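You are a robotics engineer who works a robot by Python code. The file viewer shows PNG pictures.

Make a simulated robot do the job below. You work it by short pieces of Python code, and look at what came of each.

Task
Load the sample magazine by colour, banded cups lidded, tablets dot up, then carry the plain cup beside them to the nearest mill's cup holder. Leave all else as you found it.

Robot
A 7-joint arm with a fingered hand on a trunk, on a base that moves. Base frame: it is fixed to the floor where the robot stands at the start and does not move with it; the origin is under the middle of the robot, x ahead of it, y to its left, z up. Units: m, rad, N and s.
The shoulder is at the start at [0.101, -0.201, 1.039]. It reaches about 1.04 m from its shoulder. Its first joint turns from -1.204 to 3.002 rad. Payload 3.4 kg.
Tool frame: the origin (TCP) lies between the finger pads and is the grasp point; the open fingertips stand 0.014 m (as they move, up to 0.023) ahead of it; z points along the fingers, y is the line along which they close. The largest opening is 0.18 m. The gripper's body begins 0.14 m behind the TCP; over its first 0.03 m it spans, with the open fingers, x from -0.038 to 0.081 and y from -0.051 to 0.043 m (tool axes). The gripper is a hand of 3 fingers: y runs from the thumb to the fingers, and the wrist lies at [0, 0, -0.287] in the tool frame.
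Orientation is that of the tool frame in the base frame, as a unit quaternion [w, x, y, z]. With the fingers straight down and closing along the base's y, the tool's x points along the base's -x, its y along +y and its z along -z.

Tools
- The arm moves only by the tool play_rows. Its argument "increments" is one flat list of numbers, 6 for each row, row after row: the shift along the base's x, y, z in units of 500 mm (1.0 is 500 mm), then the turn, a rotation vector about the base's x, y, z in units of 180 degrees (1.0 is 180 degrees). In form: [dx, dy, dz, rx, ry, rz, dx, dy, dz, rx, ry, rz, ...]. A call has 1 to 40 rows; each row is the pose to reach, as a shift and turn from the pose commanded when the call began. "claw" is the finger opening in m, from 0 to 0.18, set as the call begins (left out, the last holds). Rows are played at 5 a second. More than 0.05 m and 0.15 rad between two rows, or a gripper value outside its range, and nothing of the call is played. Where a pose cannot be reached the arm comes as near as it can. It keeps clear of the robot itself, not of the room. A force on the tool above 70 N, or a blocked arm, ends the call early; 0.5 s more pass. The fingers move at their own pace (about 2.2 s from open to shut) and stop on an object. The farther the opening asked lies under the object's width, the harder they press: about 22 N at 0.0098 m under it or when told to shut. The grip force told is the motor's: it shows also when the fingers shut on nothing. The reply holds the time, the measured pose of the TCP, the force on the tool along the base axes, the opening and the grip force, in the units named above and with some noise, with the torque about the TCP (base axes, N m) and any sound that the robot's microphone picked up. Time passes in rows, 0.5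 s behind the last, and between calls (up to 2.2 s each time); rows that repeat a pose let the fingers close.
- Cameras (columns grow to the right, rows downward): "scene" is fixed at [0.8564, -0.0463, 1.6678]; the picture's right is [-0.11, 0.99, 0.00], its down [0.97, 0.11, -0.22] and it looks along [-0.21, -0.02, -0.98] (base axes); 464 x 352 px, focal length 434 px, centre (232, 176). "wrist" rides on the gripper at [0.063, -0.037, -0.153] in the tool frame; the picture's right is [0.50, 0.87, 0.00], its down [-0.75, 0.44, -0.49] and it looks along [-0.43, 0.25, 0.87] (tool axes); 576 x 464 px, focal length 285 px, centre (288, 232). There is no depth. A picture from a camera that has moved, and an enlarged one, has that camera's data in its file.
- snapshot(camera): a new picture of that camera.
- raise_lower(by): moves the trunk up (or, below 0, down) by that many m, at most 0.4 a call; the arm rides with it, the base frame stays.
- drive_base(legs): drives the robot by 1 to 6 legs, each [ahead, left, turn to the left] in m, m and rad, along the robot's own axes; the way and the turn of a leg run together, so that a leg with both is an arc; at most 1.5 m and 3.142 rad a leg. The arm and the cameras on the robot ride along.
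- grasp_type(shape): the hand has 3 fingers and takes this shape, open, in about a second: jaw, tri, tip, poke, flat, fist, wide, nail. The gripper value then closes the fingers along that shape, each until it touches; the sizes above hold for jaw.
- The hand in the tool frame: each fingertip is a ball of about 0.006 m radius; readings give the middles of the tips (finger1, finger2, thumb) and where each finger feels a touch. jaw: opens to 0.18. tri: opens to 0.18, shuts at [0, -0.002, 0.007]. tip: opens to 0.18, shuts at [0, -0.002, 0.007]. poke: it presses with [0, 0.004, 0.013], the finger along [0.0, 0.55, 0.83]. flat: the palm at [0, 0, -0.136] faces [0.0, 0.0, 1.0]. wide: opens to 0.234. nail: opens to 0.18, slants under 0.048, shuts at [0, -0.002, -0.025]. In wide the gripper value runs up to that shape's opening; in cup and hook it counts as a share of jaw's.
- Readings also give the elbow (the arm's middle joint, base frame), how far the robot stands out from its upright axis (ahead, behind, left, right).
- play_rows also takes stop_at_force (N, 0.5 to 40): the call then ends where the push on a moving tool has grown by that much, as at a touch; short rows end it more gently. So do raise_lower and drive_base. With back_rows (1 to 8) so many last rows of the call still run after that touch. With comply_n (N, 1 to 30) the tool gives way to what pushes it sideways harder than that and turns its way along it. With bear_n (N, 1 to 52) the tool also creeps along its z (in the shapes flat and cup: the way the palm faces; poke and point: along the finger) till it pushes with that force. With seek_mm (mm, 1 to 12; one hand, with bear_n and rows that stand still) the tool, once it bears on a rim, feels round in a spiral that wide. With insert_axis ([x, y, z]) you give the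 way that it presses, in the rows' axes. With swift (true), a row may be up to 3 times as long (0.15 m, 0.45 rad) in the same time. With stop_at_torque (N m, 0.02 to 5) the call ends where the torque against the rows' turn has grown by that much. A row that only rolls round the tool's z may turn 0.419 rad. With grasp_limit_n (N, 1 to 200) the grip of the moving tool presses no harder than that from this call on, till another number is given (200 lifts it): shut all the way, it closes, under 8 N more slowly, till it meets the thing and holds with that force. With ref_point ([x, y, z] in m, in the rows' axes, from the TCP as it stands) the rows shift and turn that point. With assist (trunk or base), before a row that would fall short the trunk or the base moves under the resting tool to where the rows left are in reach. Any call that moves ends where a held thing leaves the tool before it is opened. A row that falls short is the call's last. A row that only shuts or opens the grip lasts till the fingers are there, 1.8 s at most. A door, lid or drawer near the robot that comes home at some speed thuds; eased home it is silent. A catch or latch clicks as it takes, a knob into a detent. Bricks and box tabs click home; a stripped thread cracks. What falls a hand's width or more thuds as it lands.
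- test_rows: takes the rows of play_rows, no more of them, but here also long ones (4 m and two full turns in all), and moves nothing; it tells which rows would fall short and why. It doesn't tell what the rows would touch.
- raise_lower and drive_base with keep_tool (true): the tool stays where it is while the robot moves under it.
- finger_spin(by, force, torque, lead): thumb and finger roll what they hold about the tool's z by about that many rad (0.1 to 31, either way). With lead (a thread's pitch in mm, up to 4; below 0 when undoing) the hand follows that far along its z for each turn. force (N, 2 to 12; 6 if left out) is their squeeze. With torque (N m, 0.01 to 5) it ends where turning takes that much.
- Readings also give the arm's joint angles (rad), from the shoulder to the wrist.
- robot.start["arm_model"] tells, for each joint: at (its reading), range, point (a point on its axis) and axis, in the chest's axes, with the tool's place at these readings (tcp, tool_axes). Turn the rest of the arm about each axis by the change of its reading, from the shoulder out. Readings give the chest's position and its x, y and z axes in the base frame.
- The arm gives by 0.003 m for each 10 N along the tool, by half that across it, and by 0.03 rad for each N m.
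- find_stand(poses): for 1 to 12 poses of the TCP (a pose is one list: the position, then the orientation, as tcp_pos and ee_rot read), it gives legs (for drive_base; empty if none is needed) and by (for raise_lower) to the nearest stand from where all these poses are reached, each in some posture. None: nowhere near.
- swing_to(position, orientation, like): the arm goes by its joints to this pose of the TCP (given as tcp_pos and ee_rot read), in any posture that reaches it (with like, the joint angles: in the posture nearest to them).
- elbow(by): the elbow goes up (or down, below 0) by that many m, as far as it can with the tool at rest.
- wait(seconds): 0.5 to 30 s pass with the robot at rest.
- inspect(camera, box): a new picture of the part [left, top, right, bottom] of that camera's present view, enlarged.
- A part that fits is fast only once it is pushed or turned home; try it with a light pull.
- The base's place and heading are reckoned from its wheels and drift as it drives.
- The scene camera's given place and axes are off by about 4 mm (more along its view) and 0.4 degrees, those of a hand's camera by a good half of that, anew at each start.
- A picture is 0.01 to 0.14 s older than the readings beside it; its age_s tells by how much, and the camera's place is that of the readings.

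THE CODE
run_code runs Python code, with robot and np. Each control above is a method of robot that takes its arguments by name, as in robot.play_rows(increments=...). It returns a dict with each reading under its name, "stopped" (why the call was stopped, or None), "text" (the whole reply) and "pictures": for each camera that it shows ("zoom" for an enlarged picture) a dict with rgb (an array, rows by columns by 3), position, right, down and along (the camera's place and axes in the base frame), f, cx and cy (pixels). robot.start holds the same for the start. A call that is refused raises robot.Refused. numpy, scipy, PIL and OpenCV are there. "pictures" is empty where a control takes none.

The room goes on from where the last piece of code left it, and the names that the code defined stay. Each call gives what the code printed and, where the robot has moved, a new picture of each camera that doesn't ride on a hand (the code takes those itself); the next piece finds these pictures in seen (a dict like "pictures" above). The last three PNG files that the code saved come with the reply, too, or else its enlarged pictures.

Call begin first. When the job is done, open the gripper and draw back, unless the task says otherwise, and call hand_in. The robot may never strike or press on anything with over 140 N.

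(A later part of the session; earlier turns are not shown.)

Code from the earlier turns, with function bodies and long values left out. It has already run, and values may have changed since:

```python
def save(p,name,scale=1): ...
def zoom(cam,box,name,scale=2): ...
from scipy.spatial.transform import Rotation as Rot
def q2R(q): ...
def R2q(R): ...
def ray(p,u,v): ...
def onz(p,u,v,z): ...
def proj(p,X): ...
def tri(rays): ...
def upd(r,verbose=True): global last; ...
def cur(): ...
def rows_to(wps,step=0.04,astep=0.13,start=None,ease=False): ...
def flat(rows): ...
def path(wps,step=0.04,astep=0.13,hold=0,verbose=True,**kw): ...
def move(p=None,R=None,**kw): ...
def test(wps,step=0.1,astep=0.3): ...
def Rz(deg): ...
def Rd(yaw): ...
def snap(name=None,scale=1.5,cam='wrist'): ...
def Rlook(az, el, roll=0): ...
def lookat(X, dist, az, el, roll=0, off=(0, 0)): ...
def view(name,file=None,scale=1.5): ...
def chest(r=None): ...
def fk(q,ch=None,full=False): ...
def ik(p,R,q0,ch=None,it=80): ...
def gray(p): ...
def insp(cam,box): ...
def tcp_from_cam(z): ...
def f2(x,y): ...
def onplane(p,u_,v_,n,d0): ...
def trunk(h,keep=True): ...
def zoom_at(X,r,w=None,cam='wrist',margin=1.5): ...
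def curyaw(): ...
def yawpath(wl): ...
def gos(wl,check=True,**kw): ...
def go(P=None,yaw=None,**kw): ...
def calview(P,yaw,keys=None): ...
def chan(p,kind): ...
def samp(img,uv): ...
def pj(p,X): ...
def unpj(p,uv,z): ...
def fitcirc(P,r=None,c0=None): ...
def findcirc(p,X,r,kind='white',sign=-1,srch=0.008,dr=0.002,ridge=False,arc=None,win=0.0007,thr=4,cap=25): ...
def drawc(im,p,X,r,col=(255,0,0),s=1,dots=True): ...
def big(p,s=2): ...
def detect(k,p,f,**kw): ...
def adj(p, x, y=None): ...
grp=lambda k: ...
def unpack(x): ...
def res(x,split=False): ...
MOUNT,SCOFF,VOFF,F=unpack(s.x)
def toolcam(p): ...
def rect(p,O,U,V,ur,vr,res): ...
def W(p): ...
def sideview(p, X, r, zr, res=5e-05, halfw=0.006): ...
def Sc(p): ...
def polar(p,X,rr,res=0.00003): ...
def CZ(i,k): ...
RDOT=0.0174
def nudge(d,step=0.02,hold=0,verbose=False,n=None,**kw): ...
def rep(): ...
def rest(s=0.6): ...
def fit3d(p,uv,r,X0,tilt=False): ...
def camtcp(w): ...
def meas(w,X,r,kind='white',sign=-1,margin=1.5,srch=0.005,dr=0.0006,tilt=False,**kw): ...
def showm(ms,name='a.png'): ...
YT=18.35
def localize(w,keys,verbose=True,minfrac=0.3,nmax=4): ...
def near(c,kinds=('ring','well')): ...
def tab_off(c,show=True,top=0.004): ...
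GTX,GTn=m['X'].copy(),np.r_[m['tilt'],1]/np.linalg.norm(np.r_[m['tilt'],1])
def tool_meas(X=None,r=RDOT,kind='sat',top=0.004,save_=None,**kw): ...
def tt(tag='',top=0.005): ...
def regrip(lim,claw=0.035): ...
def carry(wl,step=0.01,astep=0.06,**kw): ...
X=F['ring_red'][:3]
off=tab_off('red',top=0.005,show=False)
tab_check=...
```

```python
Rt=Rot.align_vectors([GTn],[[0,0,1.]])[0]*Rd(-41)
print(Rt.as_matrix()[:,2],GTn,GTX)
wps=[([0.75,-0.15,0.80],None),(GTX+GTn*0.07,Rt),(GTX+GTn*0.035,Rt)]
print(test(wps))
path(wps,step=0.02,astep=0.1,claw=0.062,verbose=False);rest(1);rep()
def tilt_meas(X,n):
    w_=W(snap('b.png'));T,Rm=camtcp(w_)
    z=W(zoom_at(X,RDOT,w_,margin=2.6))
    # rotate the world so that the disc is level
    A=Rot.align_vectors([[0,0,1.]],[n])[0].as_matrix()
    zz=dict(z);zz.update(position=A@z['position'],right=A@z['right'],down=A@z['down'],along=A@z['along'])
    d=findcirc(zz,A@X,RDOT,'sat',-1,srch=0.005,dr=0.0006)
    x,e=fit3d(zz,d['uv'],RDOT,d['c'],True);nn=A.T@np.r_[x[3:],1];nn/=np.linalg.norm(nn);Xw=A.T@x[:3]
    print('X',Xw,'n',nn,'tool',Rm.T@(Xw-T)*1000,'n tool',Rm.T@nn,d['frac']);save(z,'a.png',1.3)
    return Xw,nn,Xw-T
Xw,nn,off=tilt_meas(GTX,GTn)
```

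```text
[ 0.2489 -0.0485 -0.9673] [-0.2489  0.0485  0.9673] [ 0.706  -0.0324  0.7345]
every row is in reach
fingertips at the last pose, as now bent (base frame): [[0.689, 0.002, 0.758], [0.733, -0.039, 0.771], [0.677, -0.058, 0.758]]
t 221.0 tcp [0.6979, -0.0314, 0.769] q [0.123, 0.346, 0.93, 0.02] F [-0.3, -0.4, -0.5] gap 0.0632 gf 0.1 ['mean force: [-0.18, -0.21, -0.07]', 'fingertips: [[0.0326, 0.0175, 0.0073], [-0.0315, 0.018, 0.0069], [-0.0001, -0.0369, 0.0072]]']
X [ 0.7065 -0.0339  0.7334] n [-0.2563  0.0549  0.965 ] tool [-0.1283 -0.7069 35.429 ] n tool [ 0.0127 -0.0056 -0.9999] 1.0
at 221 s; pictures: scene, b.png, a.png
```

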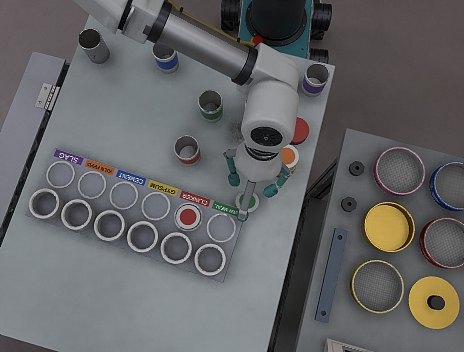

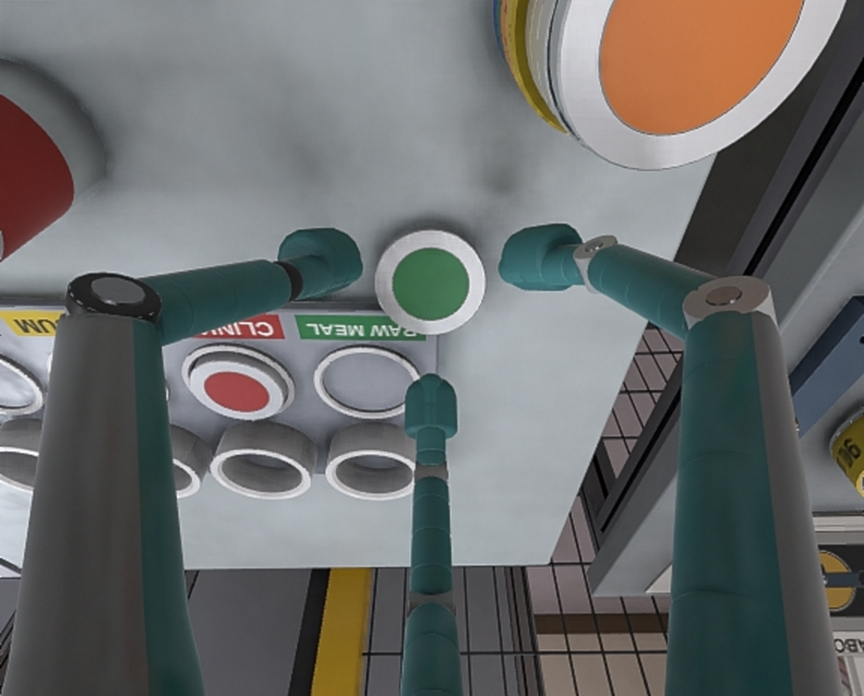

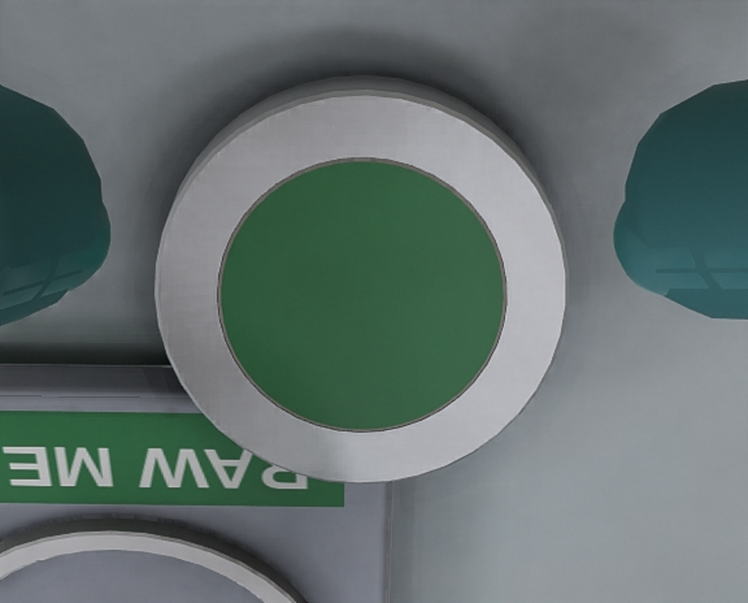

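```python
nudge(off+GTn*0.011,step=0.005,hold=2);rest(0.5)
Xw,nn,off=tilt_meas(Xw,nn)
lat=off-GTn*(off@GTn)
if np.linalg.norm(lat)>0.0005: nudge(lat,hold=2)
nudge(GTn*(off@GTn+0.0035),step=0.001,stop_at_force=2.5,verbose=True)
Xw,nn,off=tilt_meas(Xw,nn)
```

```text
X [ 0.7062 -0.0329  0.7332] n [-0.256   0.0544  0.9651] tool [-0.3616 -1.2195 11.2203] n tool [ 0.0137 -0.004  -0.9999] 1.0
t 226.1 tcp [0.7027, -0.034, 0.7389] q [0.123, 0.347, 0.93, 0.02] F [-0.2, -1.1, 1.9] gap 0.0625 gf 0.0 ['fingertips: [[0.0324, 0.0178, 0.0076], [-0.0315, 0.018, 0.0069], [-0.0001, -0.0369, 0.0072]]', 'touch: [[0.0341, 0.0152, 0.0144], -, -]', "stopped in row 8: the force on the tool changed by as much as was asked; the commanded pose now lies on the row's line, as far along as the tool got"]
X [ 0.706  -0.0325  0.7334] n [-0.2555  0.0538  0.9653] tool [0.0179 0.5476 5.2304] n tool [ 0.015  -0.0029 -0.9999] 1.0
at 226 s; pictures: scene, b.png, a.png
```

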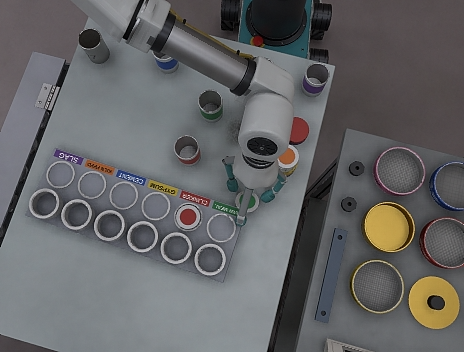

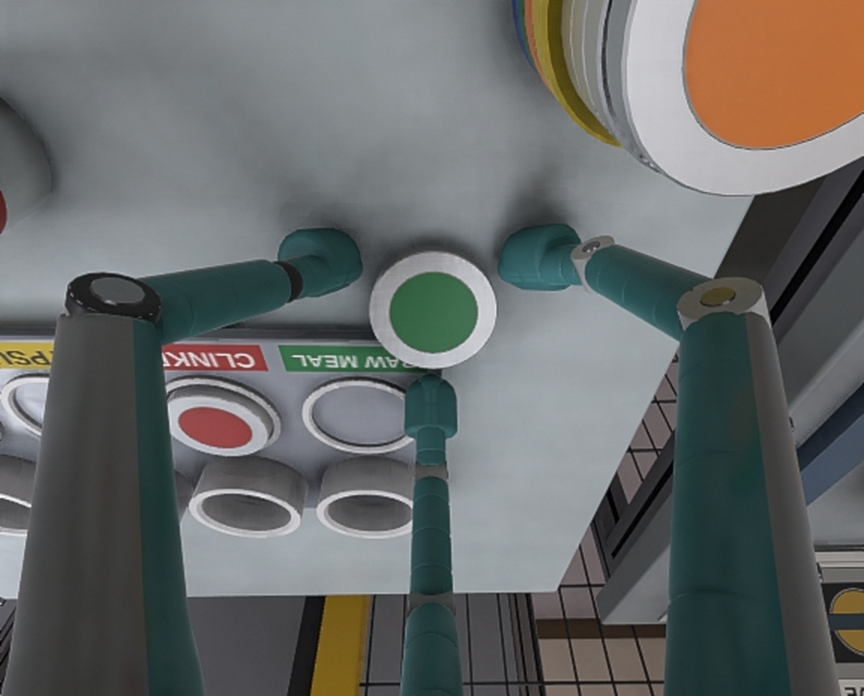

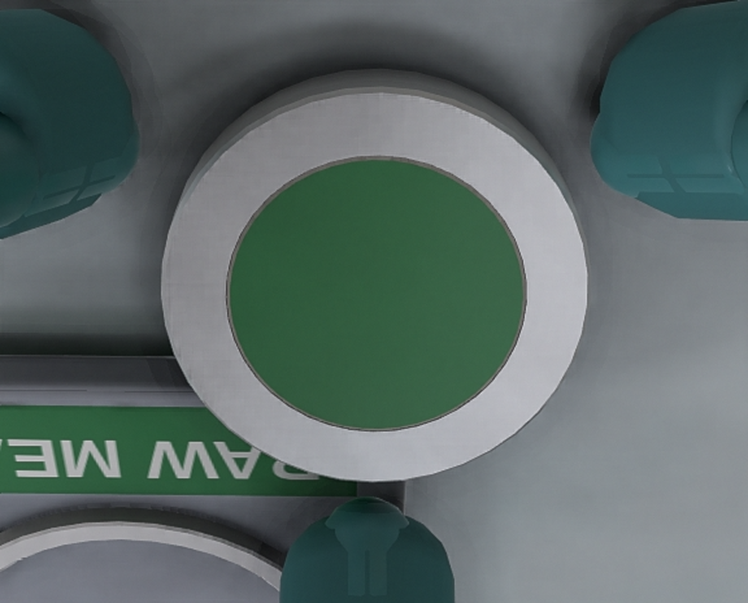

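```python
nudge([0,0,0],hold=8,claw=0.035,grasp_limit_n=14,verbose=True)
nudge([0,0,0.008],step=0.002,verbose=True)
Xw,nn,off=tilt_meas(Xw+[0,0,0.008],nn)
p_,_=cur()
path([(p_+[0,0,0.008],None),([0.725,-0.047,0.76],Rd(-41))],step=0.005,astep=0.04,verbose=False);tt('level')
X=F['ring_green'][:3]
carry([(None,YT),(X+[0,0,0.028],YT)]);rest(0.6);tt('there')
off=tab_off('green',top=0.005)
```

```text
t 228.7 tcp [0.7055, -0.0334, 0.7386] q [0.123, 0.346, 0.93, 0.02] F [-0.4, -0.8, -0.2] gap 0.0493 gf 14.1 ['mean force: [-0.01, 0.08, 0.36]', 'fingertips: [[0.025, 0.0151, 0.0068], [-0.026, 0.0148, 0.0076], [-0.0002, -0.0291, 0.0056]]', 'touch: [[0.0225, 0.013, 0.0066], [-0.0229, 0.0131, 0.0078], [0.0003, -0.0252, 0.0058]]']
t 229.9 tcp [0.7046, -0.0352, 0.7469] q [0.123, 0.346, 0.93, 0.02] F [-0.3, -0.2, -0.2] gap 0.0494 gf 14.3 ['fingertips: [[0.0237, 0.0151, 0.0069], [-0.026, 0.0141, 0.0069], [-0.0002, -0.0291, 0.0056]]', 'touch: [[0.0211, 0.0125, 0.0061], [-0.0235, 0.0114, 0.0075], [0.0002, -0.0256, 0.0059]]']
X [ 0.7046 -0.0341  0.7421] n [-0.2416  0.0585  0.9686] tool [-0.6871 -0.1271  3.828 ] n tool [ 0.0062  0.0074 -1.    ] 1.0
level 232.0 tool mm [-0.6161  0.048   3.7843] tilt [0.0007 0.0128] gap 0.0493 gf 14.3 ['touch: [[0.0218, 0.0129, 0.0079], [-0.023, 0.0128, 0.0075], [-0.0004, -0.0248, 0.0064]]'] None
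there 238.0 tool mm [-0.542  -0.1008  3.8692] tilt [-0.01   -0.0036] gap 0.0483 gf 13.8 ['touch: [[0.0203, 0.0131, 0.0069], [-0.0225, 0.0124, 0.007], [0.0004, -0.0243, 0.0058]]'] None
loc [-0.9008  0.871  -0.7239 -1.0438 -2.8319  0.1281] [('ring_green', np.float64(0.38), 0.16), ('well_green', np.float64(0.82), 0.2), ('ring_red', np.float64(1.0), 0.07), ('well_red', np.float64(0.57), 0.09)]
tablet [ 0.7675 -0.0818  0.7587] in tool [ 0.0005  0.     -0.0037] off mm [  0.9837  -0.4291 -24.3953] frac 1.0
at 238 s; pictures: scene, b.png, a.png
```

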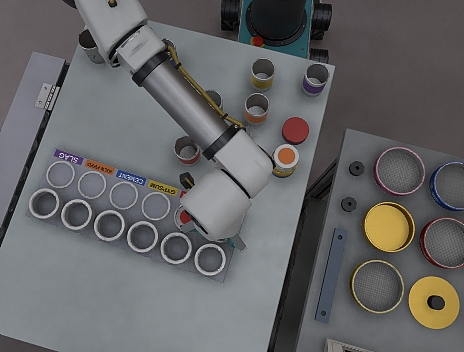

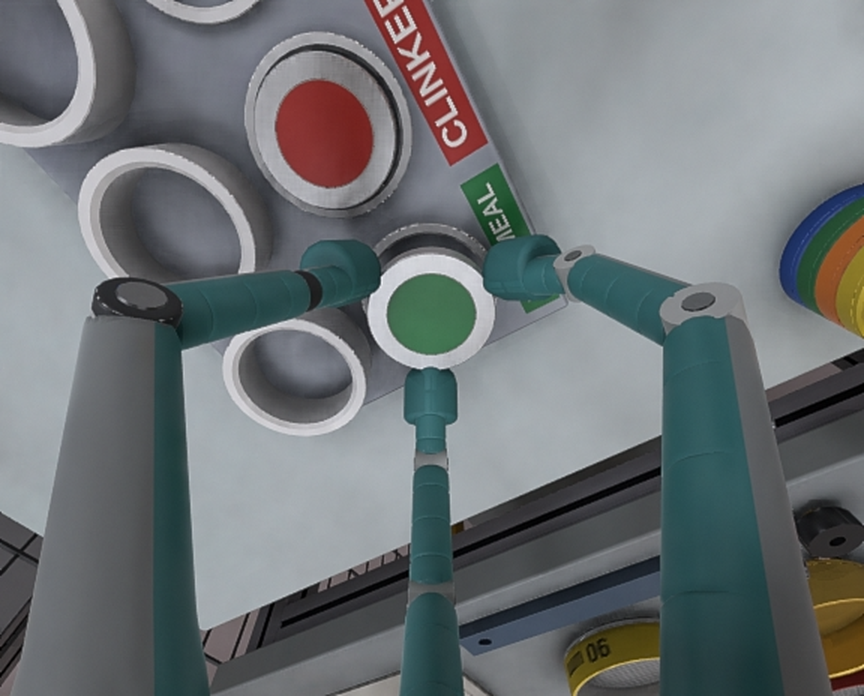

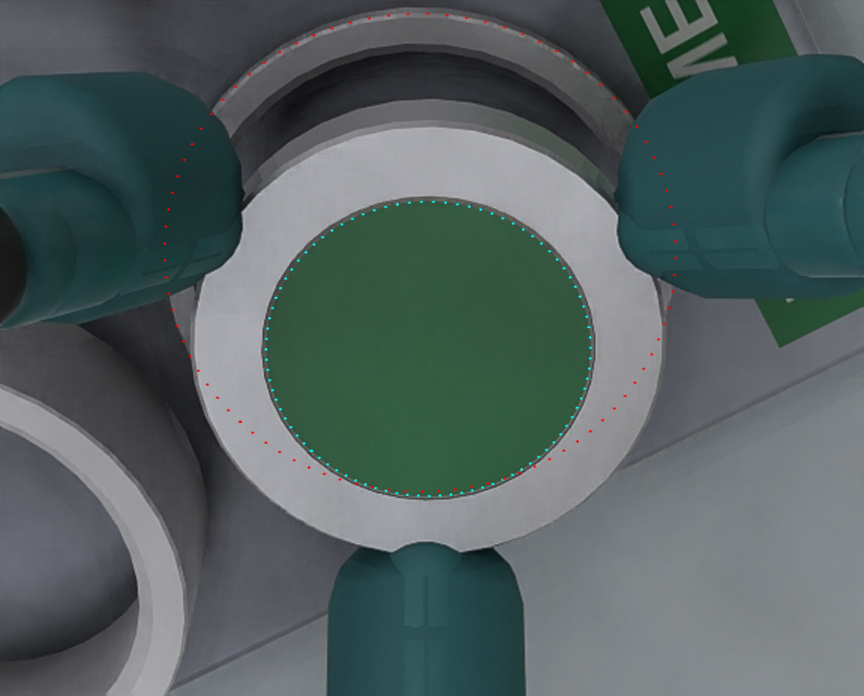

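```python
def tab_place(c,off,top=0.004):
    nudge(off+[0,0,0.0145+0.0035-top],step=0.003,hold=2);rest(0.5)
    for i in range(3):
        off=tab_off(c,top=top,show=False)
        if np.linalg.norm(off[:2])<0.0007: break
        nudge(np.r_[off[:2]*0.8,0],hold=2);rest(0.5)
    nudge([0,0,-0.007],step=0.0008,stop_at_force=2.5,verbose=True)
    off=tab_off(c,top=top,show=False)
    if np.linalg.norm(off[:2])>0.001 or off[2]<-0.0125: raise Exception('not centred')
    nudge([0,0,0],hold=4,claw=0.058)
    nudge([0,0,0.03],step=0.008,hold=1)
    tab_check(c)
tab_place('green',off)
```

```text
loc [-0.2088 -0.6865  2.2221  0.7597  0.5554  1.5538] [('ring_green', np.float64(0.47), 0.12), ('well_green', np.float64(0.92), 0.07), ('ring_red', np.float64(1.0), 0.08), ('well_red', np.float64(0.52), 0.05)]
tablet [ 0.7686 -0.083   0.7486] in tool [ 0.0002 -0.0003 -0.0034] off mm [ -0.0392   0.7062 -14.2778] frac 1.0
loc [-0.1939 -0.7556  2.1795  0.7736  0.4284  1.5963] [('ring_green', np.float64(0.46), 0.09), ('well_green', np.float64(0.92), 0.08), ('ring_red', np.float64(1.0), 0.07), ('well_red', np.float64(0.53), 0.06)]
tablet [ 0.7689 -0.0827  0.7487] in tool [ 0.0005  0.0001 -0.0034] off mm [ -0.4221   0.4664 -14.3501] frac 1.0
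t 243.2 tcp [0.7674, -0.0834, 0.7487] q [0.0, -0.158, 0.988, 0.002] F [0.2, 0.5, -0.9] gap 0.0495 gf 14.2 ['fingertips: [[0.0241, 0.0148, 0.0069], [-0.0253, 0.014, 0.0065], [-0.0002, -0.0291, 0.0056]]', 'touch: [[0.0211, 0.0139, 0.0066], [-0.0232, 0.0124, 0.006], [-0.0001, -0.0249, 0.0059]]', "stopped in row 9: the force on the tool changed by as much as was asked; the commanded pose now lies on the row's line, as far along as the tool got"]
loc [ 0.8688 -0.3147  1.287  -0.2991 -0.2611  0.2136] [('ring_green', np.float64(0.54), 0.1), ('well_green', np.float64(0.9), 0.07), ('ring_red', np.float64(1.0), 0.07), ('well_red', np.float64(0.53), 0.06)]
tablet [ 0.7681 -0.0818  0.7453] in tool [ 0.0004 -0.     -0.0032] off mm [  0.4044  -0.4667 -10.937 ] frac 1.0
green tablet rel. seat mm [0.815  0.1203 5.0363] tilt [-0.0001  0.0004]
at 246 s; pictures: scene, a.png
```

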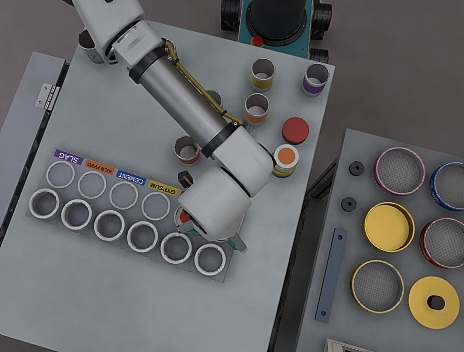

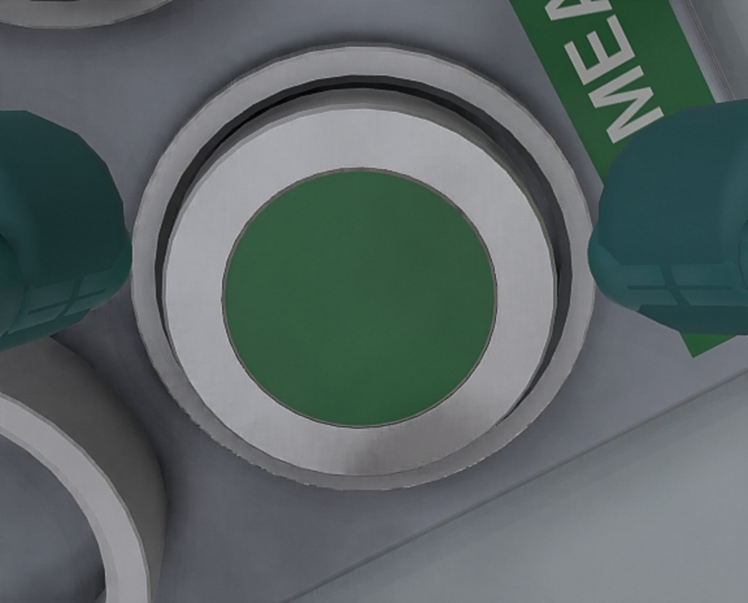

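```python
def approach(X,r,kind,top,claw,yaw,hover=0.03,**kw):
    m=tool_meas(X,r,kind,**kw);print('hover',m['X'],m['off']*1000,m['frac'])
    assert m['frac']>0.6 and np.linalg.norm(m['off'][:2])<0.006
    nudge(m['off']+[0,0,top+0.004],step=0.006,hold=2);rest(0.5)
    for i in range(4):
        m=tool_meas(m['X'],r,kind,**kw);e=m['off']+[0,0,top];print('   err',e*1000,m['frac'])
        if np.linalg.norm(e[:2])<0.0008 and abs(e[2])<0.0006: break
        nudge(e*[0.8,0.8,0.9],step=0.002,hold=2);rest(0.5)
    return m
def tab_pick(X):
    p_,_=cur()
    gos([([p_[0]-0.02,p_[1],0.80],YT),([0.70,-0.04,0.83],YT),([X[0],X[1],max(0.83,X[2]+0.033)],YT),(X+[0,0,0.033],YT)],claw=0.064,step=0.03,verbose=False);rest(1)
    m=approach(X,RDOT,'sat',0.0043,0.064,YT)
    nudge([0,0,0],hold=8,claw=0.035,grasp_limit_n=14,verbose=True);tt('closed')
    nudge([0,0,0.008],step=0.002,hold=1);m=tool_meas(margin=2.8,tilt=True,save_='a.png');print(m['tool']*1000,m['tilt']);rep()
    return m
m=tab_pick(np.array([0.6145,0.035,0.7982]))
```

```text
hover [0.6138 0.0362 0.7985] [  0.6272  -0.2568 -33.4571] 1.0
   err [-0.0649  1.4478 -4.352 ] 1.0
   err [ 0.4375 -0.3437 -1.0231] 1.0
   err [-0.3663 -0.5589  1.1076] 1.0
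   err [-0.3746  0.4062  0.1092] 1.0
t 258.0 tcp [0.6129, 0.0348, 0.8032] q [0.0, -0.162, 0.987, 0.002] F [-0.1, -0.4, -0.3] gap 0.0483 gf 14.5 ['mean force: [0.14, -0.11, 0.1]', 'fingertips: [[0.0259, 0.0151, 0.0066], [-0.025, 0.0141, 0.0068], [-0.0005, -0.0278, 0.0062]]', 'touch: [[0.0221, 0.0129, 0.007], [-0.0218, 0.0133, 0.007], [-0.0003, -0.025, 0.006]]']
closed 258.0 tool mm [1.0568 0.0948 3.2821] tilt [-0.0045  0.0121] gap 0.0483 gf 14.5 ['touch: [[0.0221, 0.0129, 0.007], [-0.0218, 0.0133, 0.007], [-0.0003, -0.025, 0.006]]'] None
[1.301  0.0655 3.0596] [-0.0056  0.0106]
t 259.3 tcp [0.6152, 0.0347, 0.8113] q [0.0, -0.162, 0.987, 0.002] F [-0.8, -0.2, -0.9] gap 0.0483 gf 14.1 ['fingertips: [[0.0259, 0.0151, 0.0066], [-0.025, 0.0156, 0.007], [-0.0005, -0.0278, 0.0062]]', 'touch: [[0.0228, 0.0128, 0.0061], [-0.0212, 0.0129, 0.0067], [0.0001, -0.0246, 0.0057]]']
at 259 s; pictures: scene, a.png
```

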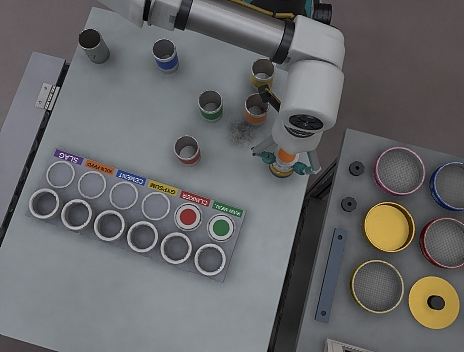

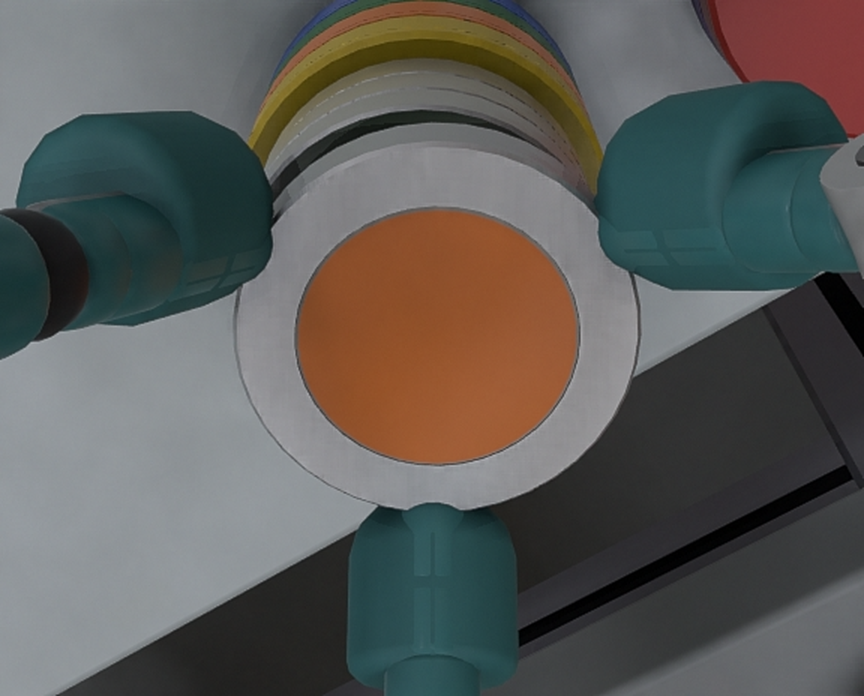

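```python
def tab_carry(c):
    X=F['ring_'+c][:3];p_,_=cur()
    carry([([0.69,-0.015,p_[2]],YT),([0.73,-0.05,0.768],YT)]);m=tt('down',top=0.004)
    carry([([X[0]-0.012,X[1]+0.003,0.768],YT),(X+[0,0,0.028],YT)]);rest(0.6);m=tt('there',top=0.004)
    top=m['tool'][2]
    off=tab_off(c,top=top,show=False)
    tab_place(c,off,top)
tab_carry('orange')
```

```text
down 262.9 tool mm [1.1978 0.176  3.1852] tilt [-0.0038  0.0195] gap 0.0484 gf 14.0 ['touch: [[0.0231, 0.0132, 0.0063], [-0.0218, 0.0129, 0.0074], [0.0006, -0.0248, 0.006]]'] None
there 270.9 tool mm [ 1.367  -0.2334  3.1951] tilt [-0.0041  0.0038] gap 0.0482 gf 13.9 ['touch: [[0.0233, 0.0126, 0.0068], [-0.0212, 0.0132, 0.0054], [0.0, -0.0257, 0.0062]]'] None
loc [ 0.2588  1.1058 -0.7782  0.3423 -1.3683  0.9944] [('ring_orange', np.float64(0.39), 0.11), ('well_orange', np.float64(0.76), 0.26), ('ring_blue', np.float64(0.72), 0.07), ('ring_purple', np.float64(1.0), 0.07)]
tablet [ 0.7092 -0.3708  0.7597] in tool [-0.0013 -0.0007 -0.0031] off mm [ -0.2348  -0.2976 -25.3833] frac 1.0
loc [ 0.3102  0.8334 -0.337  -2.2867 -0.1139 -1.599 ] [('ring_orange', np.float64(0.49), 0.11), ('well_orange', np.float64(0.88), 0.07), ('ring_blue', np.float64(0.78), 0.05), ('ring_purple', np.float64(1.0), 0.06)]
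tablet [ 0.7081 -0.3713  0.749 ] in tool [-0.0013 -0.0007 -0.003 ] off mm [  0.8681   0.1722 -14.6839] frac 1.0
loc [ 1.6226  0.5773 -0.0897  0.7904  1.9224 -1.7434] [('ring_orange', np.float64(0.45), 0.11), ('well_orange', np.float64(0.87), 0.07), ('ring_blue', np.float64(0.85), 0.06), ('ring_purple', np.float64(1.0), 0.07)]
tablet [ 0.7094 -0.3715  0.749 ] in tool [-0.0007 -0.0008 -0.0032] off mm [ -0.4914   0.3617 -14.686 ] frac 1.0
t 276.1 tcp [0.7101, -0.3722, 0.7484] q [0.0, -0.16, 0.987, 0.001] F [1.0, 0.5, -0.3] gap 0.048 gf 14.0 ['fingertips: [[0.0252, 0.0141, 0.0066], [-0.0256, 0.0137, 0.0073], [-0.0001, -0.0286, 0.007]]', 'touch: [[0.0239, 0.0116, 0.007], [-0.0218, 0.0124, 0.0063], [-0.0003, -0.0246, 0.0063]]', "stopped in row 8: the force on the tool changed by as much as was asked; the commanded pose now lies on the row's line, as far along as the tool got"]
loc [ 1.226   0.297   0.4739  0.7845  1.5557 -0.2895] [('ring_orange', np.float64(0.58), 0.12), ('well_orange', np.float64(0.92), 0.07), ('ring_blue', np.float64(0.81), 0.07), ('ring_purple', np.float64(1.0), 0.06)]
tablet [ 0.7092 -0.371   0.7453] in tool [-0.0009 -0.001  -0.0031] off mm [ -0.2086  -0.1338 -11.0107] frac 1.0
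orange tablet rel. seat mm [0.1451 0.2891 6.139 ] tilt [0.0001 0.0009]
at 279 s; pictures: scene, a.png
```

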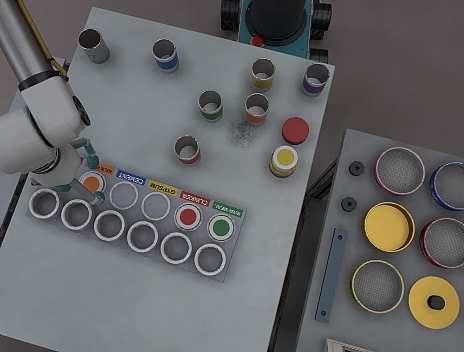

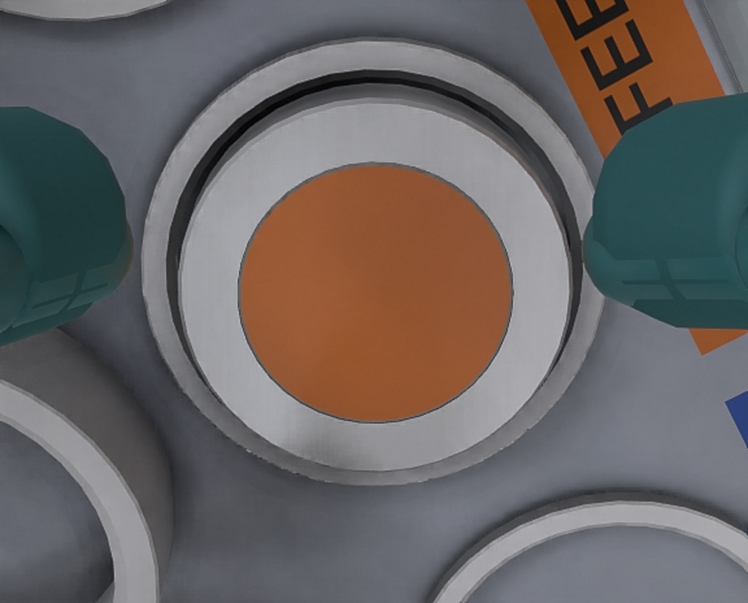

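```python
def tab_pick(X):
    p_,_=cur()
    gos([([p_[0],p_[1],0.83],YT),([X[0],X[1],0.83],YT),(X+[0,0,0.033],YT)],claw=0.064,step=0.03,verbose=False);rest(1)
    m=approach(X,RDOT,'sat',0.0048,0.064,YT)
    nudge([0,0,0],hold=8,claw=0.035,grasp_limit_n=14,verbose=True);tt('closed')
    nudge([0,0,0.008],step=0.002,hold=1);m=tool_meas(margin=2.8,tilt=True,save_='a.png');print(m['tool']*1000,m['tilt']);rep()
    return m
m=tab_pick(np.array([0.6145,0.035,0.7897]))
```

```text
hover [0.6155 0.0344 0.7907] [  1.1088  -1.3791 -33.9192] 1.0
   err [ 0.5195 -1.1491 -4.3342] 1.0
   err [-0.4666  0.8017 -0.5482] 1.0
   err [-0.088  -0.2458 -0.507 ] 1.0
t 291.7 tcp [0.6148, 0.0331, 0.7938] q [-0.001, -0.161, 0.987, 0.0] F [-0.5, 0.1, -0.2] gap 0.0488 gf 14.1 ['mean force: [0.05, -0.13, 0.11]', 'fingertips: [[0.0258, 0.0144, 0.0065], [-0.025, 0.0139, 0.0068], [-0.0001, -0.0285, 0.006]]', 'touch: [[0.0241, 0.0127, 0.007], [-0.0217, 0.0129, 0.0075], [-0.0009, -0.0248, 0.0062]]']
closed 291.7 tool mm [ 1.1505 -0.044   4.7278] tilt [0.0017 0.0012] gap 0.0488 gf 14.1 ['touch: [[0.0241, 0.0127, 0.007], [-0.0217, 0.0129, 0.0075], [-0.0009, -0.0248, 0.0062]]'] None
[ 1.187  -0.0674  4.7032] [-0.      0.0003]
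t 293.0 tcp [0.614, 0.033, 0.8039] q [-0.001, -0.161, 0.987, 0.0] F [0.1, 0.1, -0.5] gap 0.0488 gf 13.9 ['fingertips: [[0.0258, 0.0144, 0.0065], [-0.025, 0.0139, 0.0068], [-0.0001, -0.0285, 0.006]]', 'touch: [[0.0232, 0.0133, 0.0065], [-0.0216, 0.0136, 0.0071], [-0.0002, -0.0255, 0.0067]]']
at 293 s; pictures: scene, a.png
```

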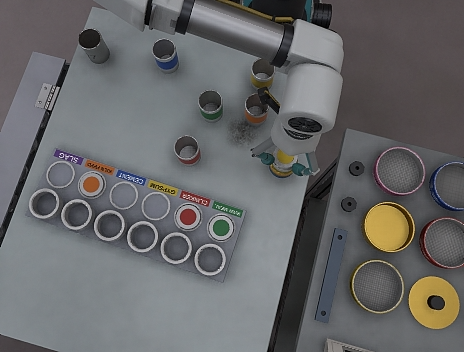

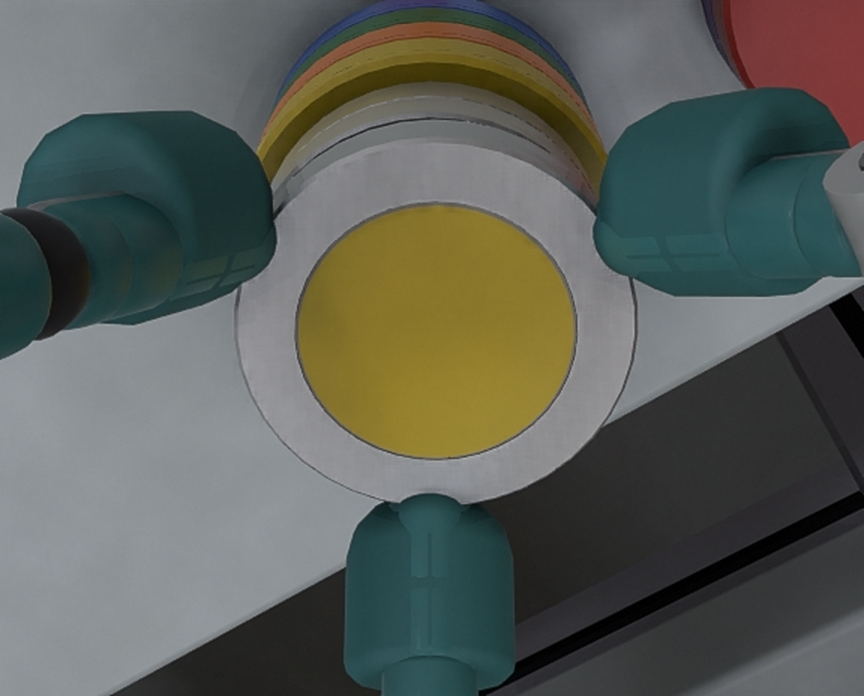

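```python
tab_carry('yellow')
```

```text
down 296.7 tool mm [ 1.3726 -0.1456  4.6719] tilt [-0.0127 -0.0047] gap 0.049 gf 14.2 ['touch: [[0.0234, 0.013, 0.007], [-0.0209, 0.0125, 0.0054], [0.0008, -0.0253, 0.006]]'] None
there 301.8 tool mm [1.4134 0.3843 4.5489] tilt [-0.01    0.0144] gap 0.0493 gf 14.3 ['touch: [[0.0226, 0.014, 0.0067], [-0.0202, 0.0142, 0.0057], [0.0005, -0.0241, 0.0061]]'] None
loc [-0.149   0.8907  0.0793 -0.256  -1.4395  0.02  ] [('ring_yellow', np.float64(0.39), 0.1), ('well_yellow', np.float64(0.78), 0.27), ('ring_blue', np.float64(1.0), 0.07), ('ring_red', np.float64(0.78), 0.06)]
tablet [ 0.7376 -0.2256  0.7566] in tool [-0.0014 -0.0001 -0.0046] off mm [  1.1534  -1.0801 -22.3193] frac 1.0
loc [ 0.7441  0.6619 -0.1708  0.6053  1.752  -0.3345] [('ring_yellow', np.float64(0.49), 0.1), ('well_yellow', np.float64(0.82), 0.06), ('ring_blue', np.float64(1.0), 0.06), ('ring_red', np.float64(0.84), 0.07)]
tablet [ 0.739  -0.2265  0.7478] in tool [-0.0014 -0.0001 -0.0046] off mm [ -0.2865  -0.2117 -13.4284] frac 1.0
t 306.1 tcp [0.7414, -0.2272, 0.7486] q [0.001, -0.158, 0.987, -0.003] F [-0.1, 0.0, 0.3] gap 0.0497 gf 13.9 ['fingertips: [[0.0259, 0.0161, 0.0071], [-0.0254, 0.0156, 0.0063], [-0.0002, -0.0277, 0.0065]]', 'touch: [[0.0233, 0.0147, 0.0068], [-0.0217, 0.0127, 0.0058], [-0.0002, -0.025, 0.0054]]', "stopped in row 9: the force on the tool changed by as much as was asked; the commanded pose now lies on the row's line, as far along as the tool got"]
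loc [ 0.4435  0.9781 -0.2689 -0.6766  1.4322  1.0539] [('ring_yellow', np.float64(0.64), 0.13), ('well_yellow', np.float64(0.91), 0.06), ('ring_blue', np.float64(1.0), 0.07), ('ring_red', np.float64(0.87), 0.08)]
tablet [ 0.7397 -0.2266  0.7438] in tool [-0.0012 -0.0002 -0.0047] off mm [-1.0062 -0.0493 -9.4709] frac 1.0
Traceback (most recent call last):
  File "code53", line 1, in <module>
    tab_carry('yellow')
    ~~~~~~~~~^^^^^^^^^^
  File "code51", line 8, in tab_carry
    tab_place(c,off,top)
    ~~~~~~~~~^^^^^^^^^^^
  File "code49", line 10, in tab_place
    if np.linalg.norm(off[:2])>0.001 or off[2]<-0.0125: raise Exception('not centred')
                                                        ^^^^^^^^^^^^^^^^^^^^^^^^^^^^^^
Exception: not centred
at 306 s; pictures: scene, 685_zoom.png, 686_zoom.png, 687_zoom.png
```

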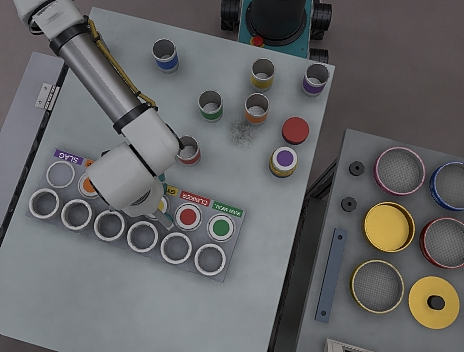

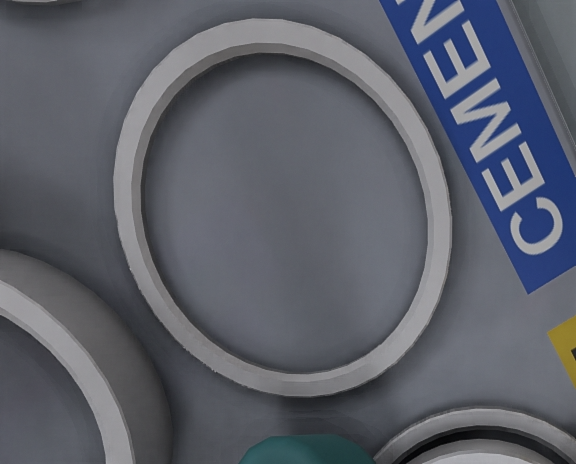

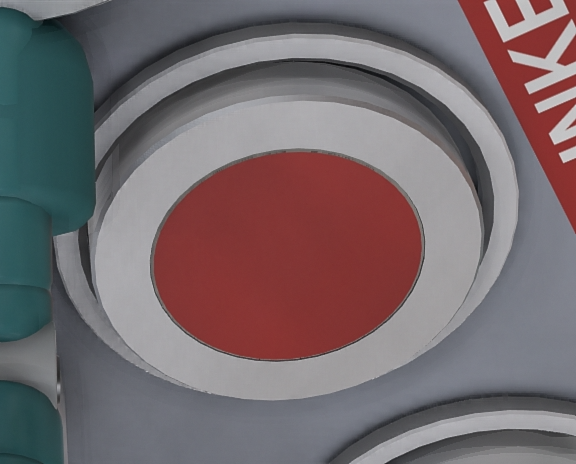

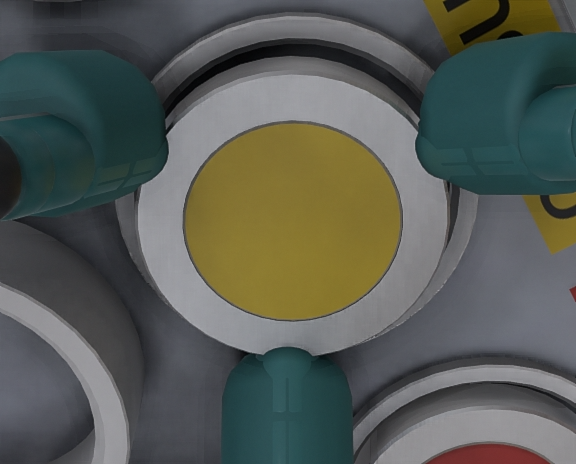

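```python
def tab_finish(c,top):
    for i in range(3):
        off=tab_off(c,top=top,show=False)
        if np.linalg.norm(off[:2])<0.0008: break
        nudge(np.r_[off[:2]*0.8,0.0002],hold=2)
    if np.linalg.norm(off[:2])>0.0012 or off[2]<-0.0125: raise Exception('not centred')
    nudge([0,0,0],hold=4,claw=0.058)
    nudge([0,0,0.03],step=0.008,hold=1)
    tab_check(c,'b.png')
def tab_place(c,off,top=0.004):
    nudge(off+[0,0,0.0145+0.0035-top],step=0.003,hold=2);rest(0.5)
    for i in range(3):
        off=tab_off(c,top=top,show=False)
        if np.linalg.norm(off[:2])<0.0007: break
        nudge(np.r_[off[:2]*0.8,0],hold=2);rest(0.5)
    nudge([0,0,-0.007],step=0.0008,stop_at_force=2.5,verbose=True)
    tab_finish(c,top)
tab_finish('yellow',0.0046)
m=tab_pick(np.array([0.6145,0.035,0.7812]))
```

```text
loc [ 0.4345  0.9863 -0.2713 -0.7109  1.3895  1.0271] [('ring_yellow', np.float64(0.63), 0.13), ('well_yellow', np.float64(0.9), 0.06), ('ring_blue', np.float64(1.0), 0.07), ('ring_red', np.float64(0.87), 0.08)]
tablet [ 0.7397 -0.2266  0.7438] in tool [-0.0012 -0.0002 -0.0047] off mm [-1.0001 -0.0402 -9.4651] frac 1.0
loc [ 0.3835  0.958  -0.2696 -0.652   1.3291  1.0428] [('ring_yellow', np.float64(0.57), 0.11), ('well_yellow', np.float64(0.91), 0.05), ('ring_blue', np.float64(1.0), 0.06), ('ring_red', np.float64(0.85), 0.08)]
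tablet [ 0.74   -0.2265  0.7438] in tool [-0.0012 -0.0001 -0.0047] off mm [-1.3192 -0.1363 -9.5121] frac 1.0
loc [ 0.7298  1.2229  0.3695 -2.9356  0.322   1.2693] [('ring_yellow', np.float64(0.61), 0.09), ('well_yellow', np.float64(0.94), 0.06), ('ring_blue', np.float64(1.0), 0.08), ('ring_red', np.float64(0.78), 0.08)]
tablet [ 0.7379 -0.2268  0.7442] in tool [-0.0014 -0.0004 -0.0045] off mm [ 0.8224  0.0838 -9.8528] frac 1.0
yellow tablet rel. seat mm [ 0.0795 -0.2893  6.0493] tilt [-0.0008  0.0019]
hover [0.6152 0.0348 0.7808] [  1.6736   0.1664 -32.5743] 1.0
   err [-0.5724 -0.7766 -3.7342] 1.0
   err [-0.1246 -0.2421 -0.73  ] 1.0
   err [ 0.2448 -0.3834 -0.5124] 1.0
t 322.7 tcp [0.6142, 0.0334, 0.7841] q [0.0, -0.163, 0.987, 0.003] F [0.2, 0.2, -0.3] gap 0.0489 gf 13.8 ['mean force: [0.3, -0.13, 0.08]', 'fingertips: [[0.0246, 0.0147, 0.0069], [-0.0243, 0.0152, 0.0073], [0.0001, -0.0277, 0.0063]]', 'touch: [[0.0222, 0.0134, 0.0074], [-0.0218, 0.014, 0.0071], [0.0002, -0.0253, 0.0062]]']
closed 322.7 tool mm [0.3461 0.4821 4.6185] tilt [-0.0052  0.0123] gap 0.0489 gf 13.8 ['touch: [[0.0222, 0.0134, 0.0074], [-0.0218, 0.014, 0.0071], [0.0002, -0.0253, 0.0062]]'] None
[0.3109 0.5286 4.796 ] [-0.0041  0.0192]
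t 323.9 tcp [0.6148, 0.0337, 0.7941] q [0.001, -0.163, 0.987, 0.002] F [-0.1, -1.1, -0.1] gap 0.0489 gf 13.7 ['fingertips: [[0.0264, 0.0151, 0.0066], [-0.0243, 0.0152, 0.0073], [0.0001, -0.0277, 0.0063]]', 'touch: [[0.0208, 0.0129, 0.007], [-0.0221, 0.0141, 0.0067], [0.0005, -0.0244, 0.0059]]']
at 324 s; pictures: scene, b.png, a.png
```

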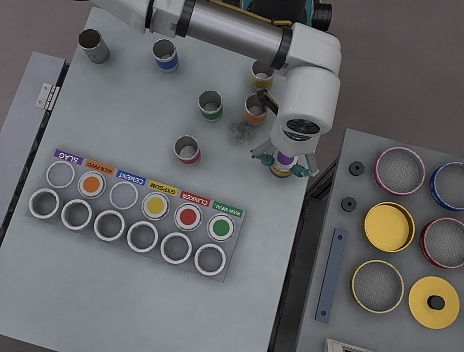

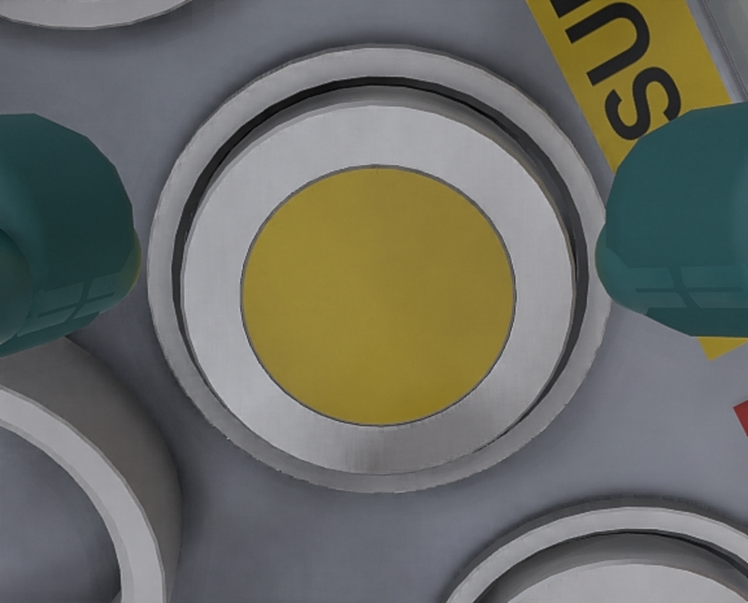

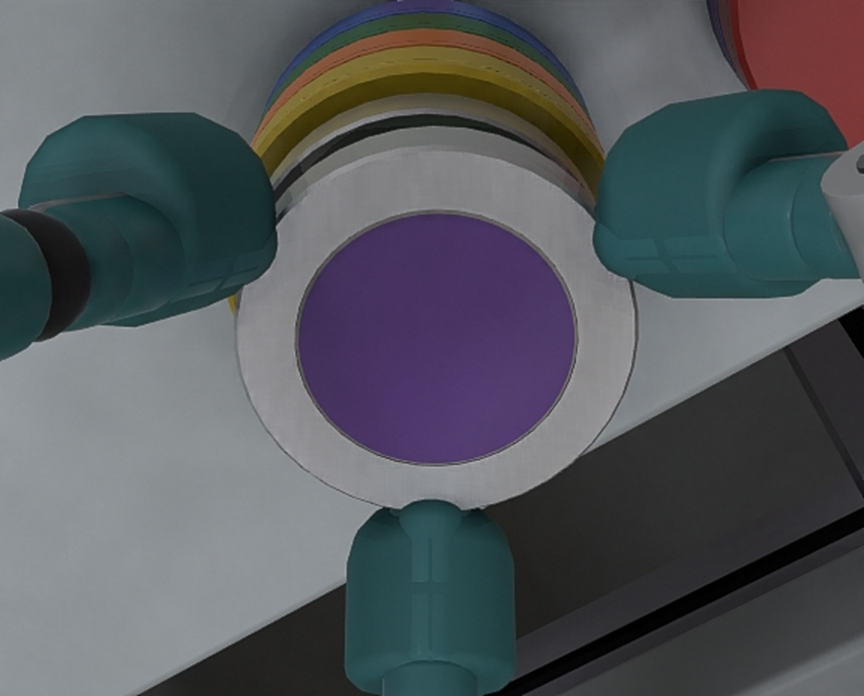

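```python
tab_carry('purple')
```

```text
down 327.3 tool mm [ 0.3957 -0.1748  4.7338] tilt [0.001 0.004] gap 0.0487 gf 13.8 ['touch: [[0.0221, 0.0131, 0.0066], [-0.0218, 0.012, 0.0062], [-0.0002, -0.0256, 0.0061]]'] None
there 337.3 tool mm [ 0.6235 -0.4491  4.6723] tilt [-0.0047 -0.0025] gap 0.0488 gf 14.1 ['touch: [[0.0224, 0.0127, 0.006], [-0.0229, 0.0133, 0.0057], [0.0002, -0.025, 0.0062]]'] None
loc [-0.1989  1.948  -0.1646 -2.522  -2.1459 -3.1959] [('ring_purple', np.float64(0.34), 0.19), ('well_purple', np.float64(0.74), 0.2), ('ring_orange', np.float64(0.73), 0.06), ('well_orange', np.float64(0.66), 0.12)]
tablet [ 0.695  -0.4422  0.7574] in tool [-0.0004 -0.0006 -0.0046] off mm [ -0.9442  -1.0621 -23.0315] frac 1.0
loc [ 0.7255  1.5925  0.1685 -0.5581 -0.1888 -0.8699] [('ring_purple', np.float64(0.4), 0.13), ('well_purple', np.float64(0.87), 0.07), ('ring_orange', np.float64(0.8), 0.08), ('well_orange', np.float64(0.62), 0.06)]
tablet [ 0.6941 -0.4431  0.7477] in tool [-0.0004 -0.0006 -0.0046] off mm [ -0.0635  -0.2335 -13.4117] frac 1.0
t 341.3 tcp [0.6937, -0.4435, 0.748] q [0.001, -0.158, 0.988, 0.0] F [-0.7, 0.3, -1.0] gap 0.0488 gf 13.7 ['fingertips: [[0.0248, 0.0157, 0.005], [-0.0244, 0.0141, 0.0059], [0.0002, -0.0293, 0.0055]]', 'touch: [[0.0235, 0.0123, 0.0069], [-0.0224, 0.0137, 0.006], [0.0003, -0.0245, 0.0057]]', "stopped in row 8: the force on the tool changed by as much as was asked; the commanded pose now lies on the row's line, as far along as the tool got"]
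loc [ 1.067   1.6043 -0.0994 -0.8703 -1.1002 -1.2739] [('ring_purple', np.float64(0.54), 0.15), ('well_purple', np.float64(0.9), 0.06), ('ring_orange', np.float64(0.74), 0.07), ('well_orange', np.float64(0.62), 0.07)]
tablet [ 0.6941 -0.4428  0.7436] in tool [-0.0003 -0.0006 -0.0047] off mm [-0.063  -0.4885 -9.2561] frac 1.0
purple tablet rel. seat mm [-0.0065  0.5539  5.4585] tilt [0.0019 0.0007]
at 345 s; pictures: scene, b.png
```

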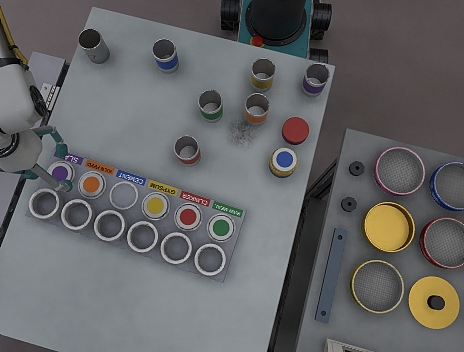

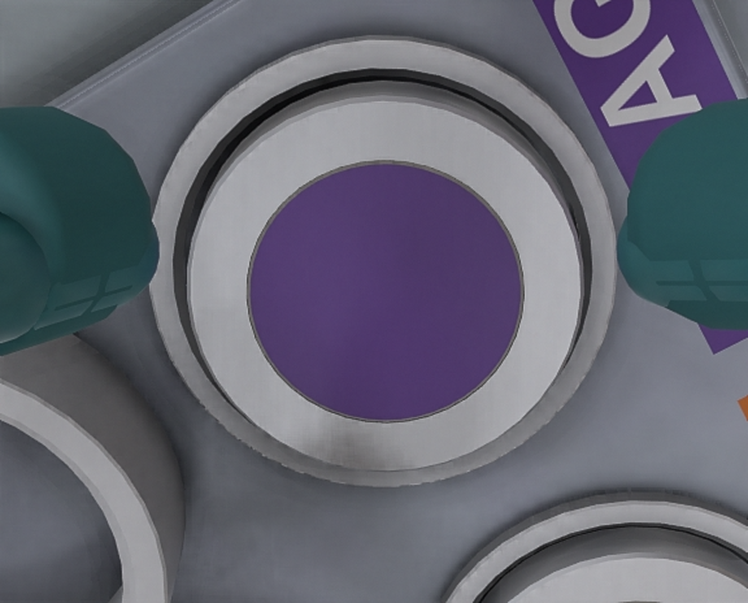

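```python
X=np.array([0.6145,0.035,0.7727]);p_,_=cur()
gos([([p_[0],p_[1],0.83],YT),([X[0],X[1],0.83],YT),(X+[0,0,0.033],YT)],claw=0.064,step=0.03,verbose=False);rest(1)
m=approach(X,RDOT,'sat',0.0049,0.064,YT)
nudge([0,0,0],hold=8,claw=0.035,grasp_limit_n=14,verbose=True);tt('closed')
nudge([0,0,0.008],step=0.002,hold=1);m=tool_meas(margin=2.8,tilt=True,save_='a.png');print(m['tool']*1000,m['tilt']);rep()
```

```text
hover [0.616  0.0344 0.7718] [  0.5407  -1.4344 -34.2903] 1.0
   err [ 0.4241  0.3062 -3.9089] 1.0
   err [-0.0517  0.1409 -1.0818] 1.0
   err [-0.4884 -0.0303  0.0295] 1.0
t 357.2 tcp [0.6156, 0.0347, 0.7776] q [0.0, -0.159, 0.987, 0.0] F [0.0, 0.2, 0.6] gap 0.0477 gf 14.1 ['mean force: [0.07, 0.07, -0.05]', 'fingertips: [[0.0263, 0.0149, 0.0067], [-0.0251, 0.0154, 0.0074], [0.0001, -0.028, 0.0058]]', 'touch: [[0.0234, 0.0128, 0.0071], [-0.0222, 0.014, 0.0071], [0.0005, -0.0238, 0.0058]]']
closed 357.2 tool mm [0.8349 0.8281 3.7891] tilt [-0.0109  0.0127] gap 0.0477 gf 14.1 ['touch: [[0.0234, 0.0128, 0.0071], [-0.0222, 0.014, 0.0071], [0.0005, -0.0238, 0.0058]]'] None
[0.9129 0.7431 3.7634] [-0.0059  0.0115]
t 358.5 tcp [0.6162, 0.0339, 0.7848] q [-0.001, -0.159, 0.987, 0.0] F [-0.1, -0.3, -0.5] gap 0.0474 gf 14.3 ['fingertips: [[0.0263, 0.0149, 0.0067], [-0.0251, 0.0154, 0.0074], [0.0001, -0.028, 0.0058]]', 'touch: [[0.0225, 0.0131, 0.0073], [-0.0212, 0.0138, 0.0068], [0.0001, -0.0239, 0.0056]]']
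at 359 s; pictures: scene, a.png
```

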